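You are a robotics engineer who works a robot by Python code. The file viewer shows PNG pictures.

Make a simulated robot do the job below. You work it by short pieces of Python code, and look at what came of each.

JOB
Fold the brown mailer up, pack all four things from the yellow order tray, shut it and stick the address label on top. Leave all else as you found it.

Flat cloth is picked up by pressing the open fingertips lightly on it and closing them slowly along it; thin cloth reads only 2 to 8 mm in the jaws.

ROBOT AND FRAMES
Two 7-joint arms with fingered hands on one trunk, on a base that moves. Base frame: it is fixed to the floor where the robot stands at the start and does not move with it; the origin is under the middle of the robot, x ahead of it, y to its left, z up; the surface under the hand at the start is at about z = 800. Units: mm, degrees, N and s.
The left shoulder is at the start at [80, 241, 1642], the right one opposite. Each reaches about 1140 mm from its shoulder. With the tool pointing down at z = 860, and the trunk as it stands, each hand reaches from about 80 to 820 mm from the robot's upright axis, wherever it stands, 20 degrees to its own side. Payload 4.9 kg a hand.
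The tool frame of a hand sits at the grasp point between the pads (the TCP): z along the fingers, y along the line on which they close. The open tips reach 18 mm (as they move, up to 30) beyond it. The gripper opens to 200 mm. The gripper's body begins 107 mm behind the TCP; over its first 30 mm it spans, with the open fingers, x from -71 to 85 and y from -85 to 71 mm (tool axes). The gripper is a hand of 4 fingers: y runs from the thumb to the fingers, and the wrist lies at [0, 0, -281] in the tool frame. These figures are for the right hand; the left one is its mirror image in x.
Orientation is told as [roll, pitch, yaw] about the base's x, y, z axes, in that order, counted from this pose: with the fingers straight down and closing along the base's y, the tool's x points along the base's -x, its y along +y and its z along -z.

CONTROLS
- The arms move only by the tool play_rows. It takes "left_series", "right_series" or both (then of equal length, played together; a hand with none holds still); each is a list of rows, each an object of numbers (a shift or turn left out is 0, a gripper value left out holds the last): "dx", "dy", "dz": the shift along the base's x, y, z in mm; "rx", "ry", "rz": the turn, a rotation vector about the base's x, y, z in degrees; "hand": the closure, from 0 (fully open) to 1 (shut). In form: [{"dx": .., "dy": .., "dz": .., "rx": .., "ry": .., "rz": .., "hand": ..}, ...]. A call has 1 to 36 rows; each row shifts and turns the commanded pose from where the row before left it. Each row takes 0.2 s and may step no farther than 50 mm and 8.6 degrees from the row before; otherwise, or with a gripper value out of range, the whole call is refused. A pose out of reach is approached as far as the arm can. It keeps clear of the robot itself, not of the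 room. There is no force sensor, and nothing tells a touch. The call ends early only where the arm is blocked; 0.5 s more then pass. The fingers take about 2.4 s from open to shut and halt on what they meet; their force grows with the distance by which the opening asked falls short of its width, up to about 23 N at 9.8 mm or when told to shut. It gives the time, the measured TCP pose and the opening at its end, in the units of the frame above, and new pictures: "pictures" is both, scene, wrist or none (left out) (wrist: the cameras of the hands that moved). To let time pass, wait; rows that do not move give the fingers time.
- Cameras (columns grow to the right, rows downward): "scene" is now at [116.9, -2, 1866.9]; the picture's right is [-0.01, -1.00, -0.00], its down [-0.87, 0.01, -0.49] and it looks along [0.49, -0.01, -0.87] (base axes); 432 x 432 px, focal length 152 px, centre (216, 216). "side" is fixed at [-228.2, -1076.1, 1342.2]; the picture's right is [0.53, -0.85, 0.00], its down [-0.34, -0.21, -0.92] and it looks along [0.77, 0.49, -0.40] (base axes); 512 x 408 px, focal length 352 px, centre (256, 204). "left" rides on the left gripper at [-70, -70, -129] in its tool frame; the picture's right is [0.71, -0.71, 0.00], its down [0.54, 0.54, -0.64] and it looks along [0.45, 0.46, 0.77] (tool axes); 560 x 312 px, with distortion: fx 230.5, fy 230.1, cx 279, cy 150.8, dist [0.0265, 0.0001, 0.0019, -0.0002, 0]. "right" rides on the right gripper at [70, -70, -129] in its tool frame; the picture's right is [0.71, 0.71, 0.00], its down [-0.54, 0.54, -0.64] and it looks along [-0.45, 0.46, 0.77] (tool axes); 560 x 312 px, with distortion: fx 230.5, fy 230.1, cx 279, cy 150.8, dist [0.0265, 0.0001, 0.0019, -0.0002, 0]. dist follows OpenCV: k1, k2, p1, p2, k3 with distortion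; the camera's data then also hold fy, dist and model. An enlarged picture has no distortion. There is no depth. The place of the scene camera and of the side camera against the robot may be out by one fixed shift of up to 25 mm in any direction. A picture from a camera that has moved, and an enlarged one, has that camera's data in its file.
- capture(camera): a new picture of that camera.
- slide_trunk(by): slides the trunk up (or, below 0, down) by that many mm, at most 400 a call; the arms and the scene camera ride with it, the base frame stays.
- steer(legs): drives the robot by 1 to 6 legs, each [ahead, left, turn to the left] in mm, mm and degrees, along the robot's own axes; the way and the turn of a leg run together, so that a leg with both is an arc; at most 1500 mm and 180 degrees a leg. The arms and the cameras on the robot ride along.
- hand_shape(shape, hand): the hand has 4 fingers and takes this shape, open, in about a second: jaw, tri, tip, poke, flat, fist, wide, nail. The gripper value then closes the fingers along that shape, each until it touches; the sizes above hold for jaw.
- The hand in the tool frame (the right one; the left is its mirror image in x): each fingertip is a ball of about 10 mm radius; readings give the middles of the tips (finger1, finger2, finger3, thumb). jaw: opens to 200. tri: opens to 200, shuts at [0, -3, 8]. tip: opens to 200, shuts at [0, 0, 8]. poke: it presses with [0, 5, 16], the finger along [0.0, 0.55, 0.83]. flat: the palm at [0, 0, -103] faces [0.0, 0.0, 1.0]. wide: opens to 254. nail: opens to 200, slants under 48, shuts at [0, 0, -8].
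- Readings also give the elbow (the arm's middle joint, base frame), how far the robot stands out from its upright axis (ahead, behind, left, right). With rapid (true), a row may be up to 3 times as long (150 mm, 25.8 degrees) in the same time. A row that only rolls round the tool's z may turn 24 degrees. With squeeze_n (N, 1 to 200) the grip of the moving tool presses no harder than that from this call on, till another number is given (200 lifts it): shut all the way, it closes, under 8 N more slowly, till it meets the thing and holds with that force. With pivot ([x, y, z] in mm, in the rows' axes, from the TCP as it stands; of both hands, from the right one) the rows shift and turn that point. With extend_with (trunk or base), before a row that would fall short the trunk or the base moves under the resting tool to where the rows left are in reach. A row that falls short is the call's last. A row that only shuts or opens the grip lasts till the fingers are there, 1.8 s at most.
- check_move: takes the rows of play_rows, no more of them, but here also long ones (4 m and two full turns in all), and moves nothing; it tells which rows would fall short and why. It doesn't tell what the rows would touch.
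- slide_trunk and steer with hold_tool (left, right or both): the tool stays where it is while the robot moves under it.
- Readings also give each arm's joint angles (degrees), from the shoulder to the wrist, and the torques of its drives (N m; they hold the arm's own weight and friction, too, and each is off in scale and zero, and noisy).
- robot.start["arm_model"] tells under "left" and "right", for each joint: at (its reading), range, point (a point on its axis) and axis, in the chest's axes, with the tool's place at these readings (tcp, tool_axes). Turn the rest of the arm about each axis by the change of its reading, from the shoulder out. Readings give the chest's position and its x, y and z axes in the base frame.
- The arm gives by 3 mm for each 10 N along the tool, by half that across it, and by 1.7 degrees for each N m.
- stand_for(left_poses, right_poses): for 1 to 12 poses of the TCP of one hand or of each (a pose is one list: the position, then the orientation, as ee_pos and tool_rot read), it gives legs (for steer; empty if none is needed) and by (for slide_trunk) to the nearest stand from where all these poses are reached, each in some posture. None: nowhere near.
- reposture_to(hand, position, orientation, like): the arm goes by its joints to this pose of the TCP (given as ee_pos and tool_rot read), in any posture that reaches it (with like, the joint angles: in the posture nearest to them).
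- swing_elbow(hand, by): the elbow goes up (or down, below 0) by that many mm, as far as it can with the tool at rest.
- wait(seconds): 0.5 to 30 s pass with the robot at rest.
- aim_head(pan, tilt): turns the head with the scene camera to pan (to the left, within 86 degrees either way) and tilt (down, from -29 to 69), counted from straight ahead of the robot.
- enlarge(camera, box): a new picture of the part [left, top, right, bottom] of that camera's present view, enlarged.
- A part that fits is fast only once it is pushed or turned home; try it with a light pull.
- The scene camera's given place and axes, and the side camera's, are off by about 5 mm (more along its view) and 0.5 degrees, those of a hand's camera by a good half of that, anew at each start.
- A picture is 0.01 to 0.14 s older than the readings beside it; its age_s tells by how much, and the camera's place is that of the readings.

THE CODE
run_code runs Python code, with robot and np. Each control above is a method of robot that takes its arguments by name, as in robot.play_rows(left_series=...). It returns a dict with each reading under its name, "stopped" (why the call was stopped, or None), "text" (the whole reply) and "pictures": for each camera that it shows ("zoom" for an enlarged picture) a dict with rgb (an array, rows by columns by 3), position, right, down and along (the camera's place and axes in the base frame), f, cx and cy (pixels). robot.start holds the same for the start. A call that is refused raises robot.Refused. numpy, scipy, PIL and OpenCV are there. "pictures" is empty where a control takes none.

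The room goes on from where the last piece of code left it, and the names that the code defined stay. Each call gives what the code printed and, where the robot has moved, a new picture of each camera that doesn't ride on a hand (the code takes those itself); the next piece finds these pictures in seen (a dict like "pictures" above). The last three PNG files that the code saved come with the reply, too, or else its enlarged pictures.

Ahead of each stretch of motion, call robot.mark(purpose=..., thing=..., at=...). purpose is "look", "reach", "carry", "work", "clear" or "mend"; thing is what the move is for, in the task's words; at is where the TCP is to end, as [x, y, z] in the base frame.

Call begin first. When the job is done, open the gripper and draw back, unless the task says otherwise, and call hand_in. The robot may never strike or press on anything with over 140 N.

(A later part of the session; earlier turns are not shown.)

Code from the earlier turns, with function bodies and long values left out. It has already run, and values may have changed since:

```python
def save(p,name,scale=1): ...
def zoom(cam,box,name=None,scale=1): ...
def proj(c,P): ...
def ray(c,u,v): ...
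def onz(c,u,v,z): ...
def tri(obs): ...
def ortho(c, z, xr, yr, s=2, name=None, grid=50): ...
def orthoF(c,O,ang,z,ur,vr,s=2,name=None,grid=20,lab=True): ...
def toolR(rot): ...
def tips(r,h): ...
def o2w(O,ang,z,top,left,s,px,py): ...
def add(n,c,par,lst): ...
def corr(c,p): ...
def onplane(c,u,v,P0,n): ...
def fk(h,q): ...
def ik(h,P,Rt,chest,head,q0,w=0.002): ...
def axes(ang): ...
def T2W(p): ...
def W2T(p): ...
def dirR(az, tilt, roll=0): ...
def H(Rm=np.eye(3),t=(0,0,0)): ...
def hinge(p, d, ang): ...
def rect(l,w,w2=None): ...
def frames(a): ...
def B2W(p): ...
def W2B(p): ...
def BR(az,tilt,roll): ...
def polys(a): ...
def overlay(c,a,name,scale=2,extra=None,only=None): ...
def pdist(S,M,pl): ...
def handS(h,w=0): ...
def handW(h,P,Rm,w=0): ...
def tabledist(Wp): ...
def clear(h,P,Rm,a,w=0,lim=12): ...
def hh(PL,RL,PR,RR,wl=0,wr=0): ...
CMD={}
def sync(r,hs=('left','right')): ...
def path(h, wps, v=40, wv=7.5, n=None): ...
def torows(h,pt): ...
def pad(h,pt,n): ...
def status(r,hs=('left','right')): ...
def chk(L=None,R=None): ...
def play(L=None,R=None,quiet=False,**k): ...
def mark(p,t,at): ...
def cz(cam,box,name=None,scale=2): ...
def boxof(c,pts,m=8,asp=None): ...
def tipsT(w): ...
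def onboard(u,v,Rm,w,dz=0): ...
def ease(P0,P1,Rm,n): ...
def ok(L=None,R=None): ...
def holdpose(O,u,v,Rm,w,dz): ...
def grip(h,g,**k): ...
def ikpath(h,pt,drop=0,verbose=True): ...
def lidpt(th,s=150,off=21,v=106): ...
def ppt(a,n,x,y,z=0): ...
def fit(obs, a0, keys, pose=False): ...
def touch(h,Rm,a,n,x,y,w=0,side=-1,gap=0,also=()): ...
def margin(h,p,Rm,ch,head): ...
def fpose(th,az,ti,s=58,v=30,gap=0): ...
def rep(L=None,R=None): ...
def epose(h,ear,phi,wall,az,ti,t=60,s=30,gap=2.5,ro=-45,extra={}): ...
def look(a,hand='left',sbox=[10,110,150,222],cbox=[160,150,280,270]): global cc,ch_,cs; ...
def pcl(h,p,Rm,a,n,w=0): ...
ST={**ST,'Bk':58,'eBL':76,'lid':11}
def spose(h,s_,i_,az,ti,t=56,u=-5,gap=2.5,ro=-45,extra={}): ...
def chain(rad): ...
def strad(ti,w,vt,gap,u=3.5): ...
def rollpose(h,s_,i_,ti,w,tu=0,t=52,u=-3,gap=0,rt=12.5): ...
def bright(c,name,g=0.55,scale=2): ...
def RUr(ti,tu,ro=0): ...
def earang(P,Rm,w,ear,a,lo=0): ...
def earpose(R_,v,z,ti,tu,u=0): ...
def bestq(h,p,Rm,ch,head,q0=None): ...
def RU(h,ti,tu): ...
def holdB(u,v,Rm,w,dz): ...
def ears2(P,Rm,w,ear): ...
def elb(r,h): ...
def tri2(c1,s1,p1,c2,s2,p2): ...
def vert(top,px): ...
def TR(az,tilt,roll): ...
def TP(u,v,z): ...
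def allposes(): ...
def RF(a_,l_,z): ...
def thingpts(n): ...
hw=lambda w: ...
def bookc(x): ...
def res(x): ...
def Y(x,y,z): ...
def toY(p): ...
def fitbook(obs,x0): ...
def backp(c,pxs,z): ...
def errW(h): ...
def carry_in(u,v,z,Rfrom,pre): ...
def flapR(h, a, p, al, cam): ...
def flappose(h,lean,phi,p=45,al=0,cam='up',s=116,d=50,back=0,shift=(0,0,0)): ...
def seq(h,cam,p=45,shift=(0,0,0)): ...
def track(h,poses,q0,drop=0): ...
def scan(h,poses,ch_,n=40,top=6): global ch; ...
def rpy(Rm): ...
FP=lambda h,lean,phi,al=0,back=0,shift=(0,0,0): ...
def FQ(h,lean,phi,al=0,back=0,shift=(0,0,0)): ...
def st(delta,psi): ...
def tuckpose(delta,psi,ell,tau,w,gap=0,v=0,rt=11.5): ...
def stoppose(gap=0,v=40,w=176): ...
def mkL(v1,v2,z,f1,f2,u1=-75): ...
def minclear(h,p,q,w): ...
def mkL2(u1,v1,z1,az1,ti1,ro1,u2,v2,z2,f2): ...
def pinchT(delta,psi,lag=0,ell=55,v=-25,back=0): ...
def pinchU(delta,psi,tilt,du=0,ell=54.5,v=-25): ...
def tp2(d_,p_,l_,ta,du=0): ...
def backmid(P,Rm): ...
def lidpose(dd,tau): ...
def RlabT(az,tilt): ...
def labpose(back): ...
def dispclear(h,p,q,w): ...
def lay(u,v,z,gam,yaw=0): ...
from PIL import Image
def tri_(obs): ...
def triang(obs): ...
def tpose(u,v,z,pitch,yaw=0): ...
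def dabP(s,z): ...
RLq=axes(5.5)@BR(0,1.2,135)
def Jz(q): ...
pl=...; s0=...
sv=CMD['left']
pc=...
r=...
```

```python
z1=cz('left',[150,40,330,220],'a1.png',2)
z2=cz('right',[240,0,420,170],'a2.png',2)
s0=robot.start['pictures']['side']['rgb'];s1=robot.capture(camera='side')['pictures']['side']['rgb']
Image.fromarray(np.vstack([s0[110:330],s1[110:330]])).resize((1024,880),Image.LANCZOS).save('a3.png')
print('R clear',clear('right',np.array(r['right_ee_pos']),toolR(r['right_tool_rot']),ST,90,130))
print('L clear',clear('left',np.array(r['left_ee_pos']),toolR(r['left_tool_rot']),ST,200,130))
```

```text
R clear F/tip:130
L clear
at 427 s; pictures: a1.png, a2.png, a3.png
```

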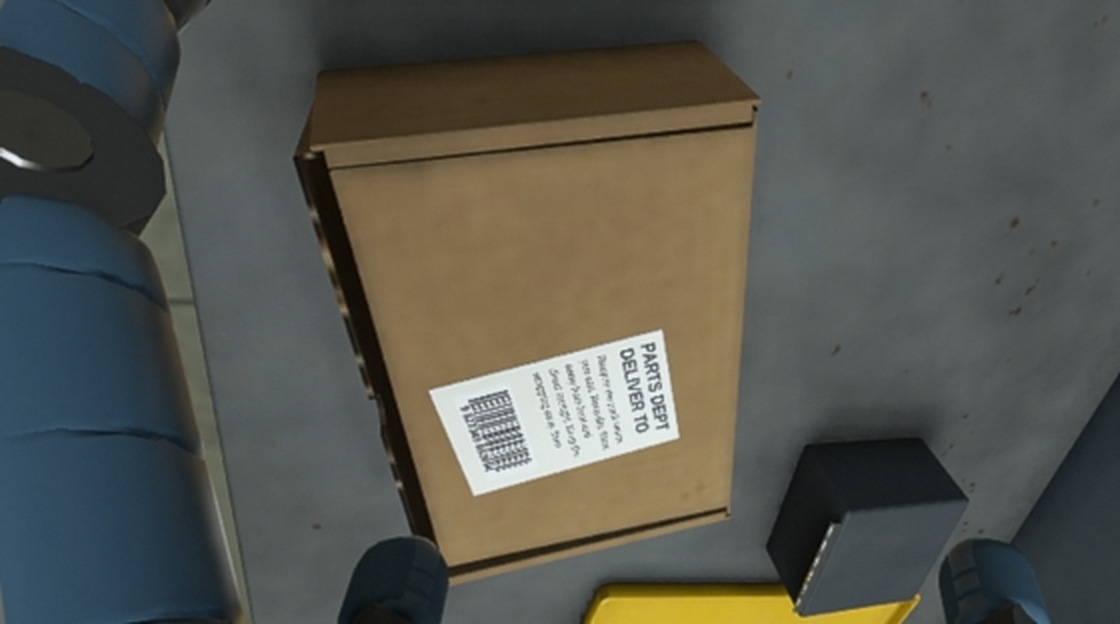

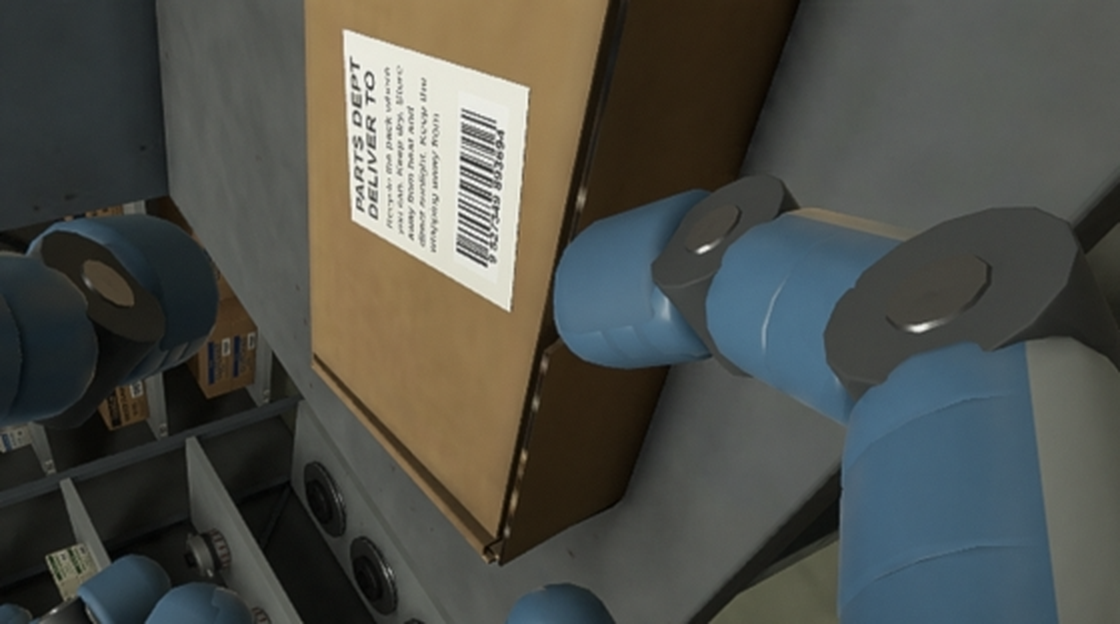

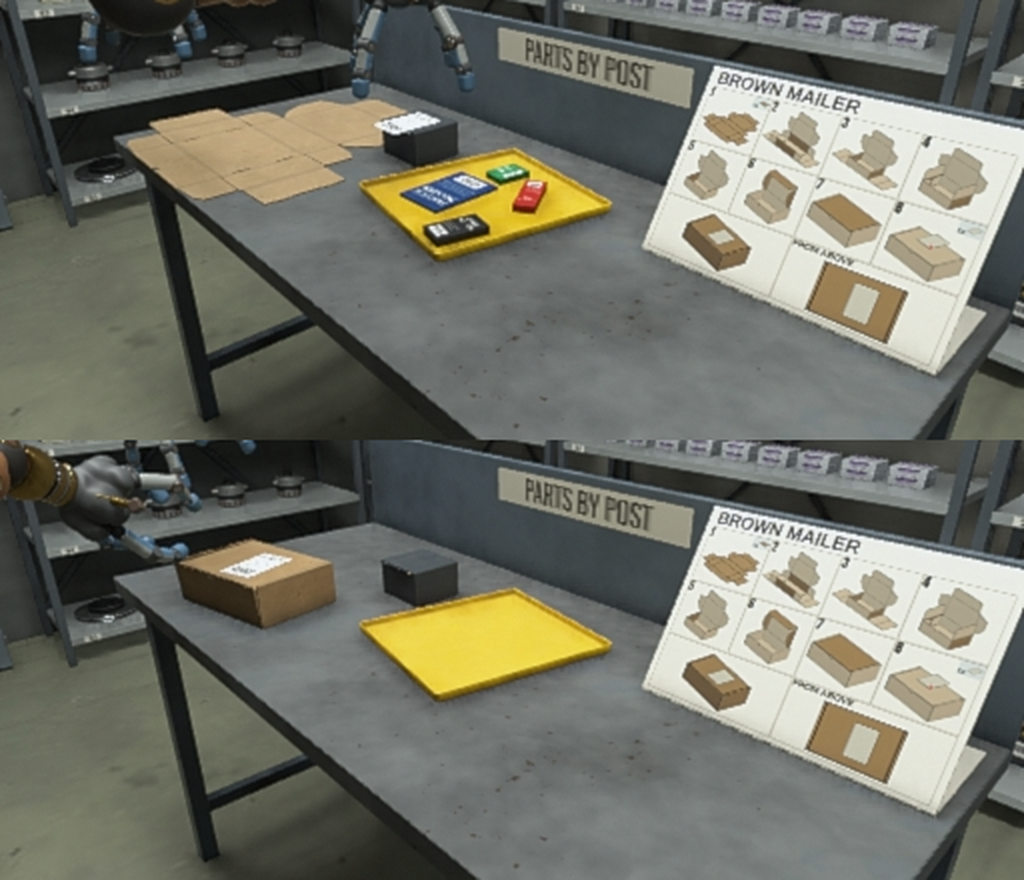

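Request:
hand_in()

```text
Handed in.
```

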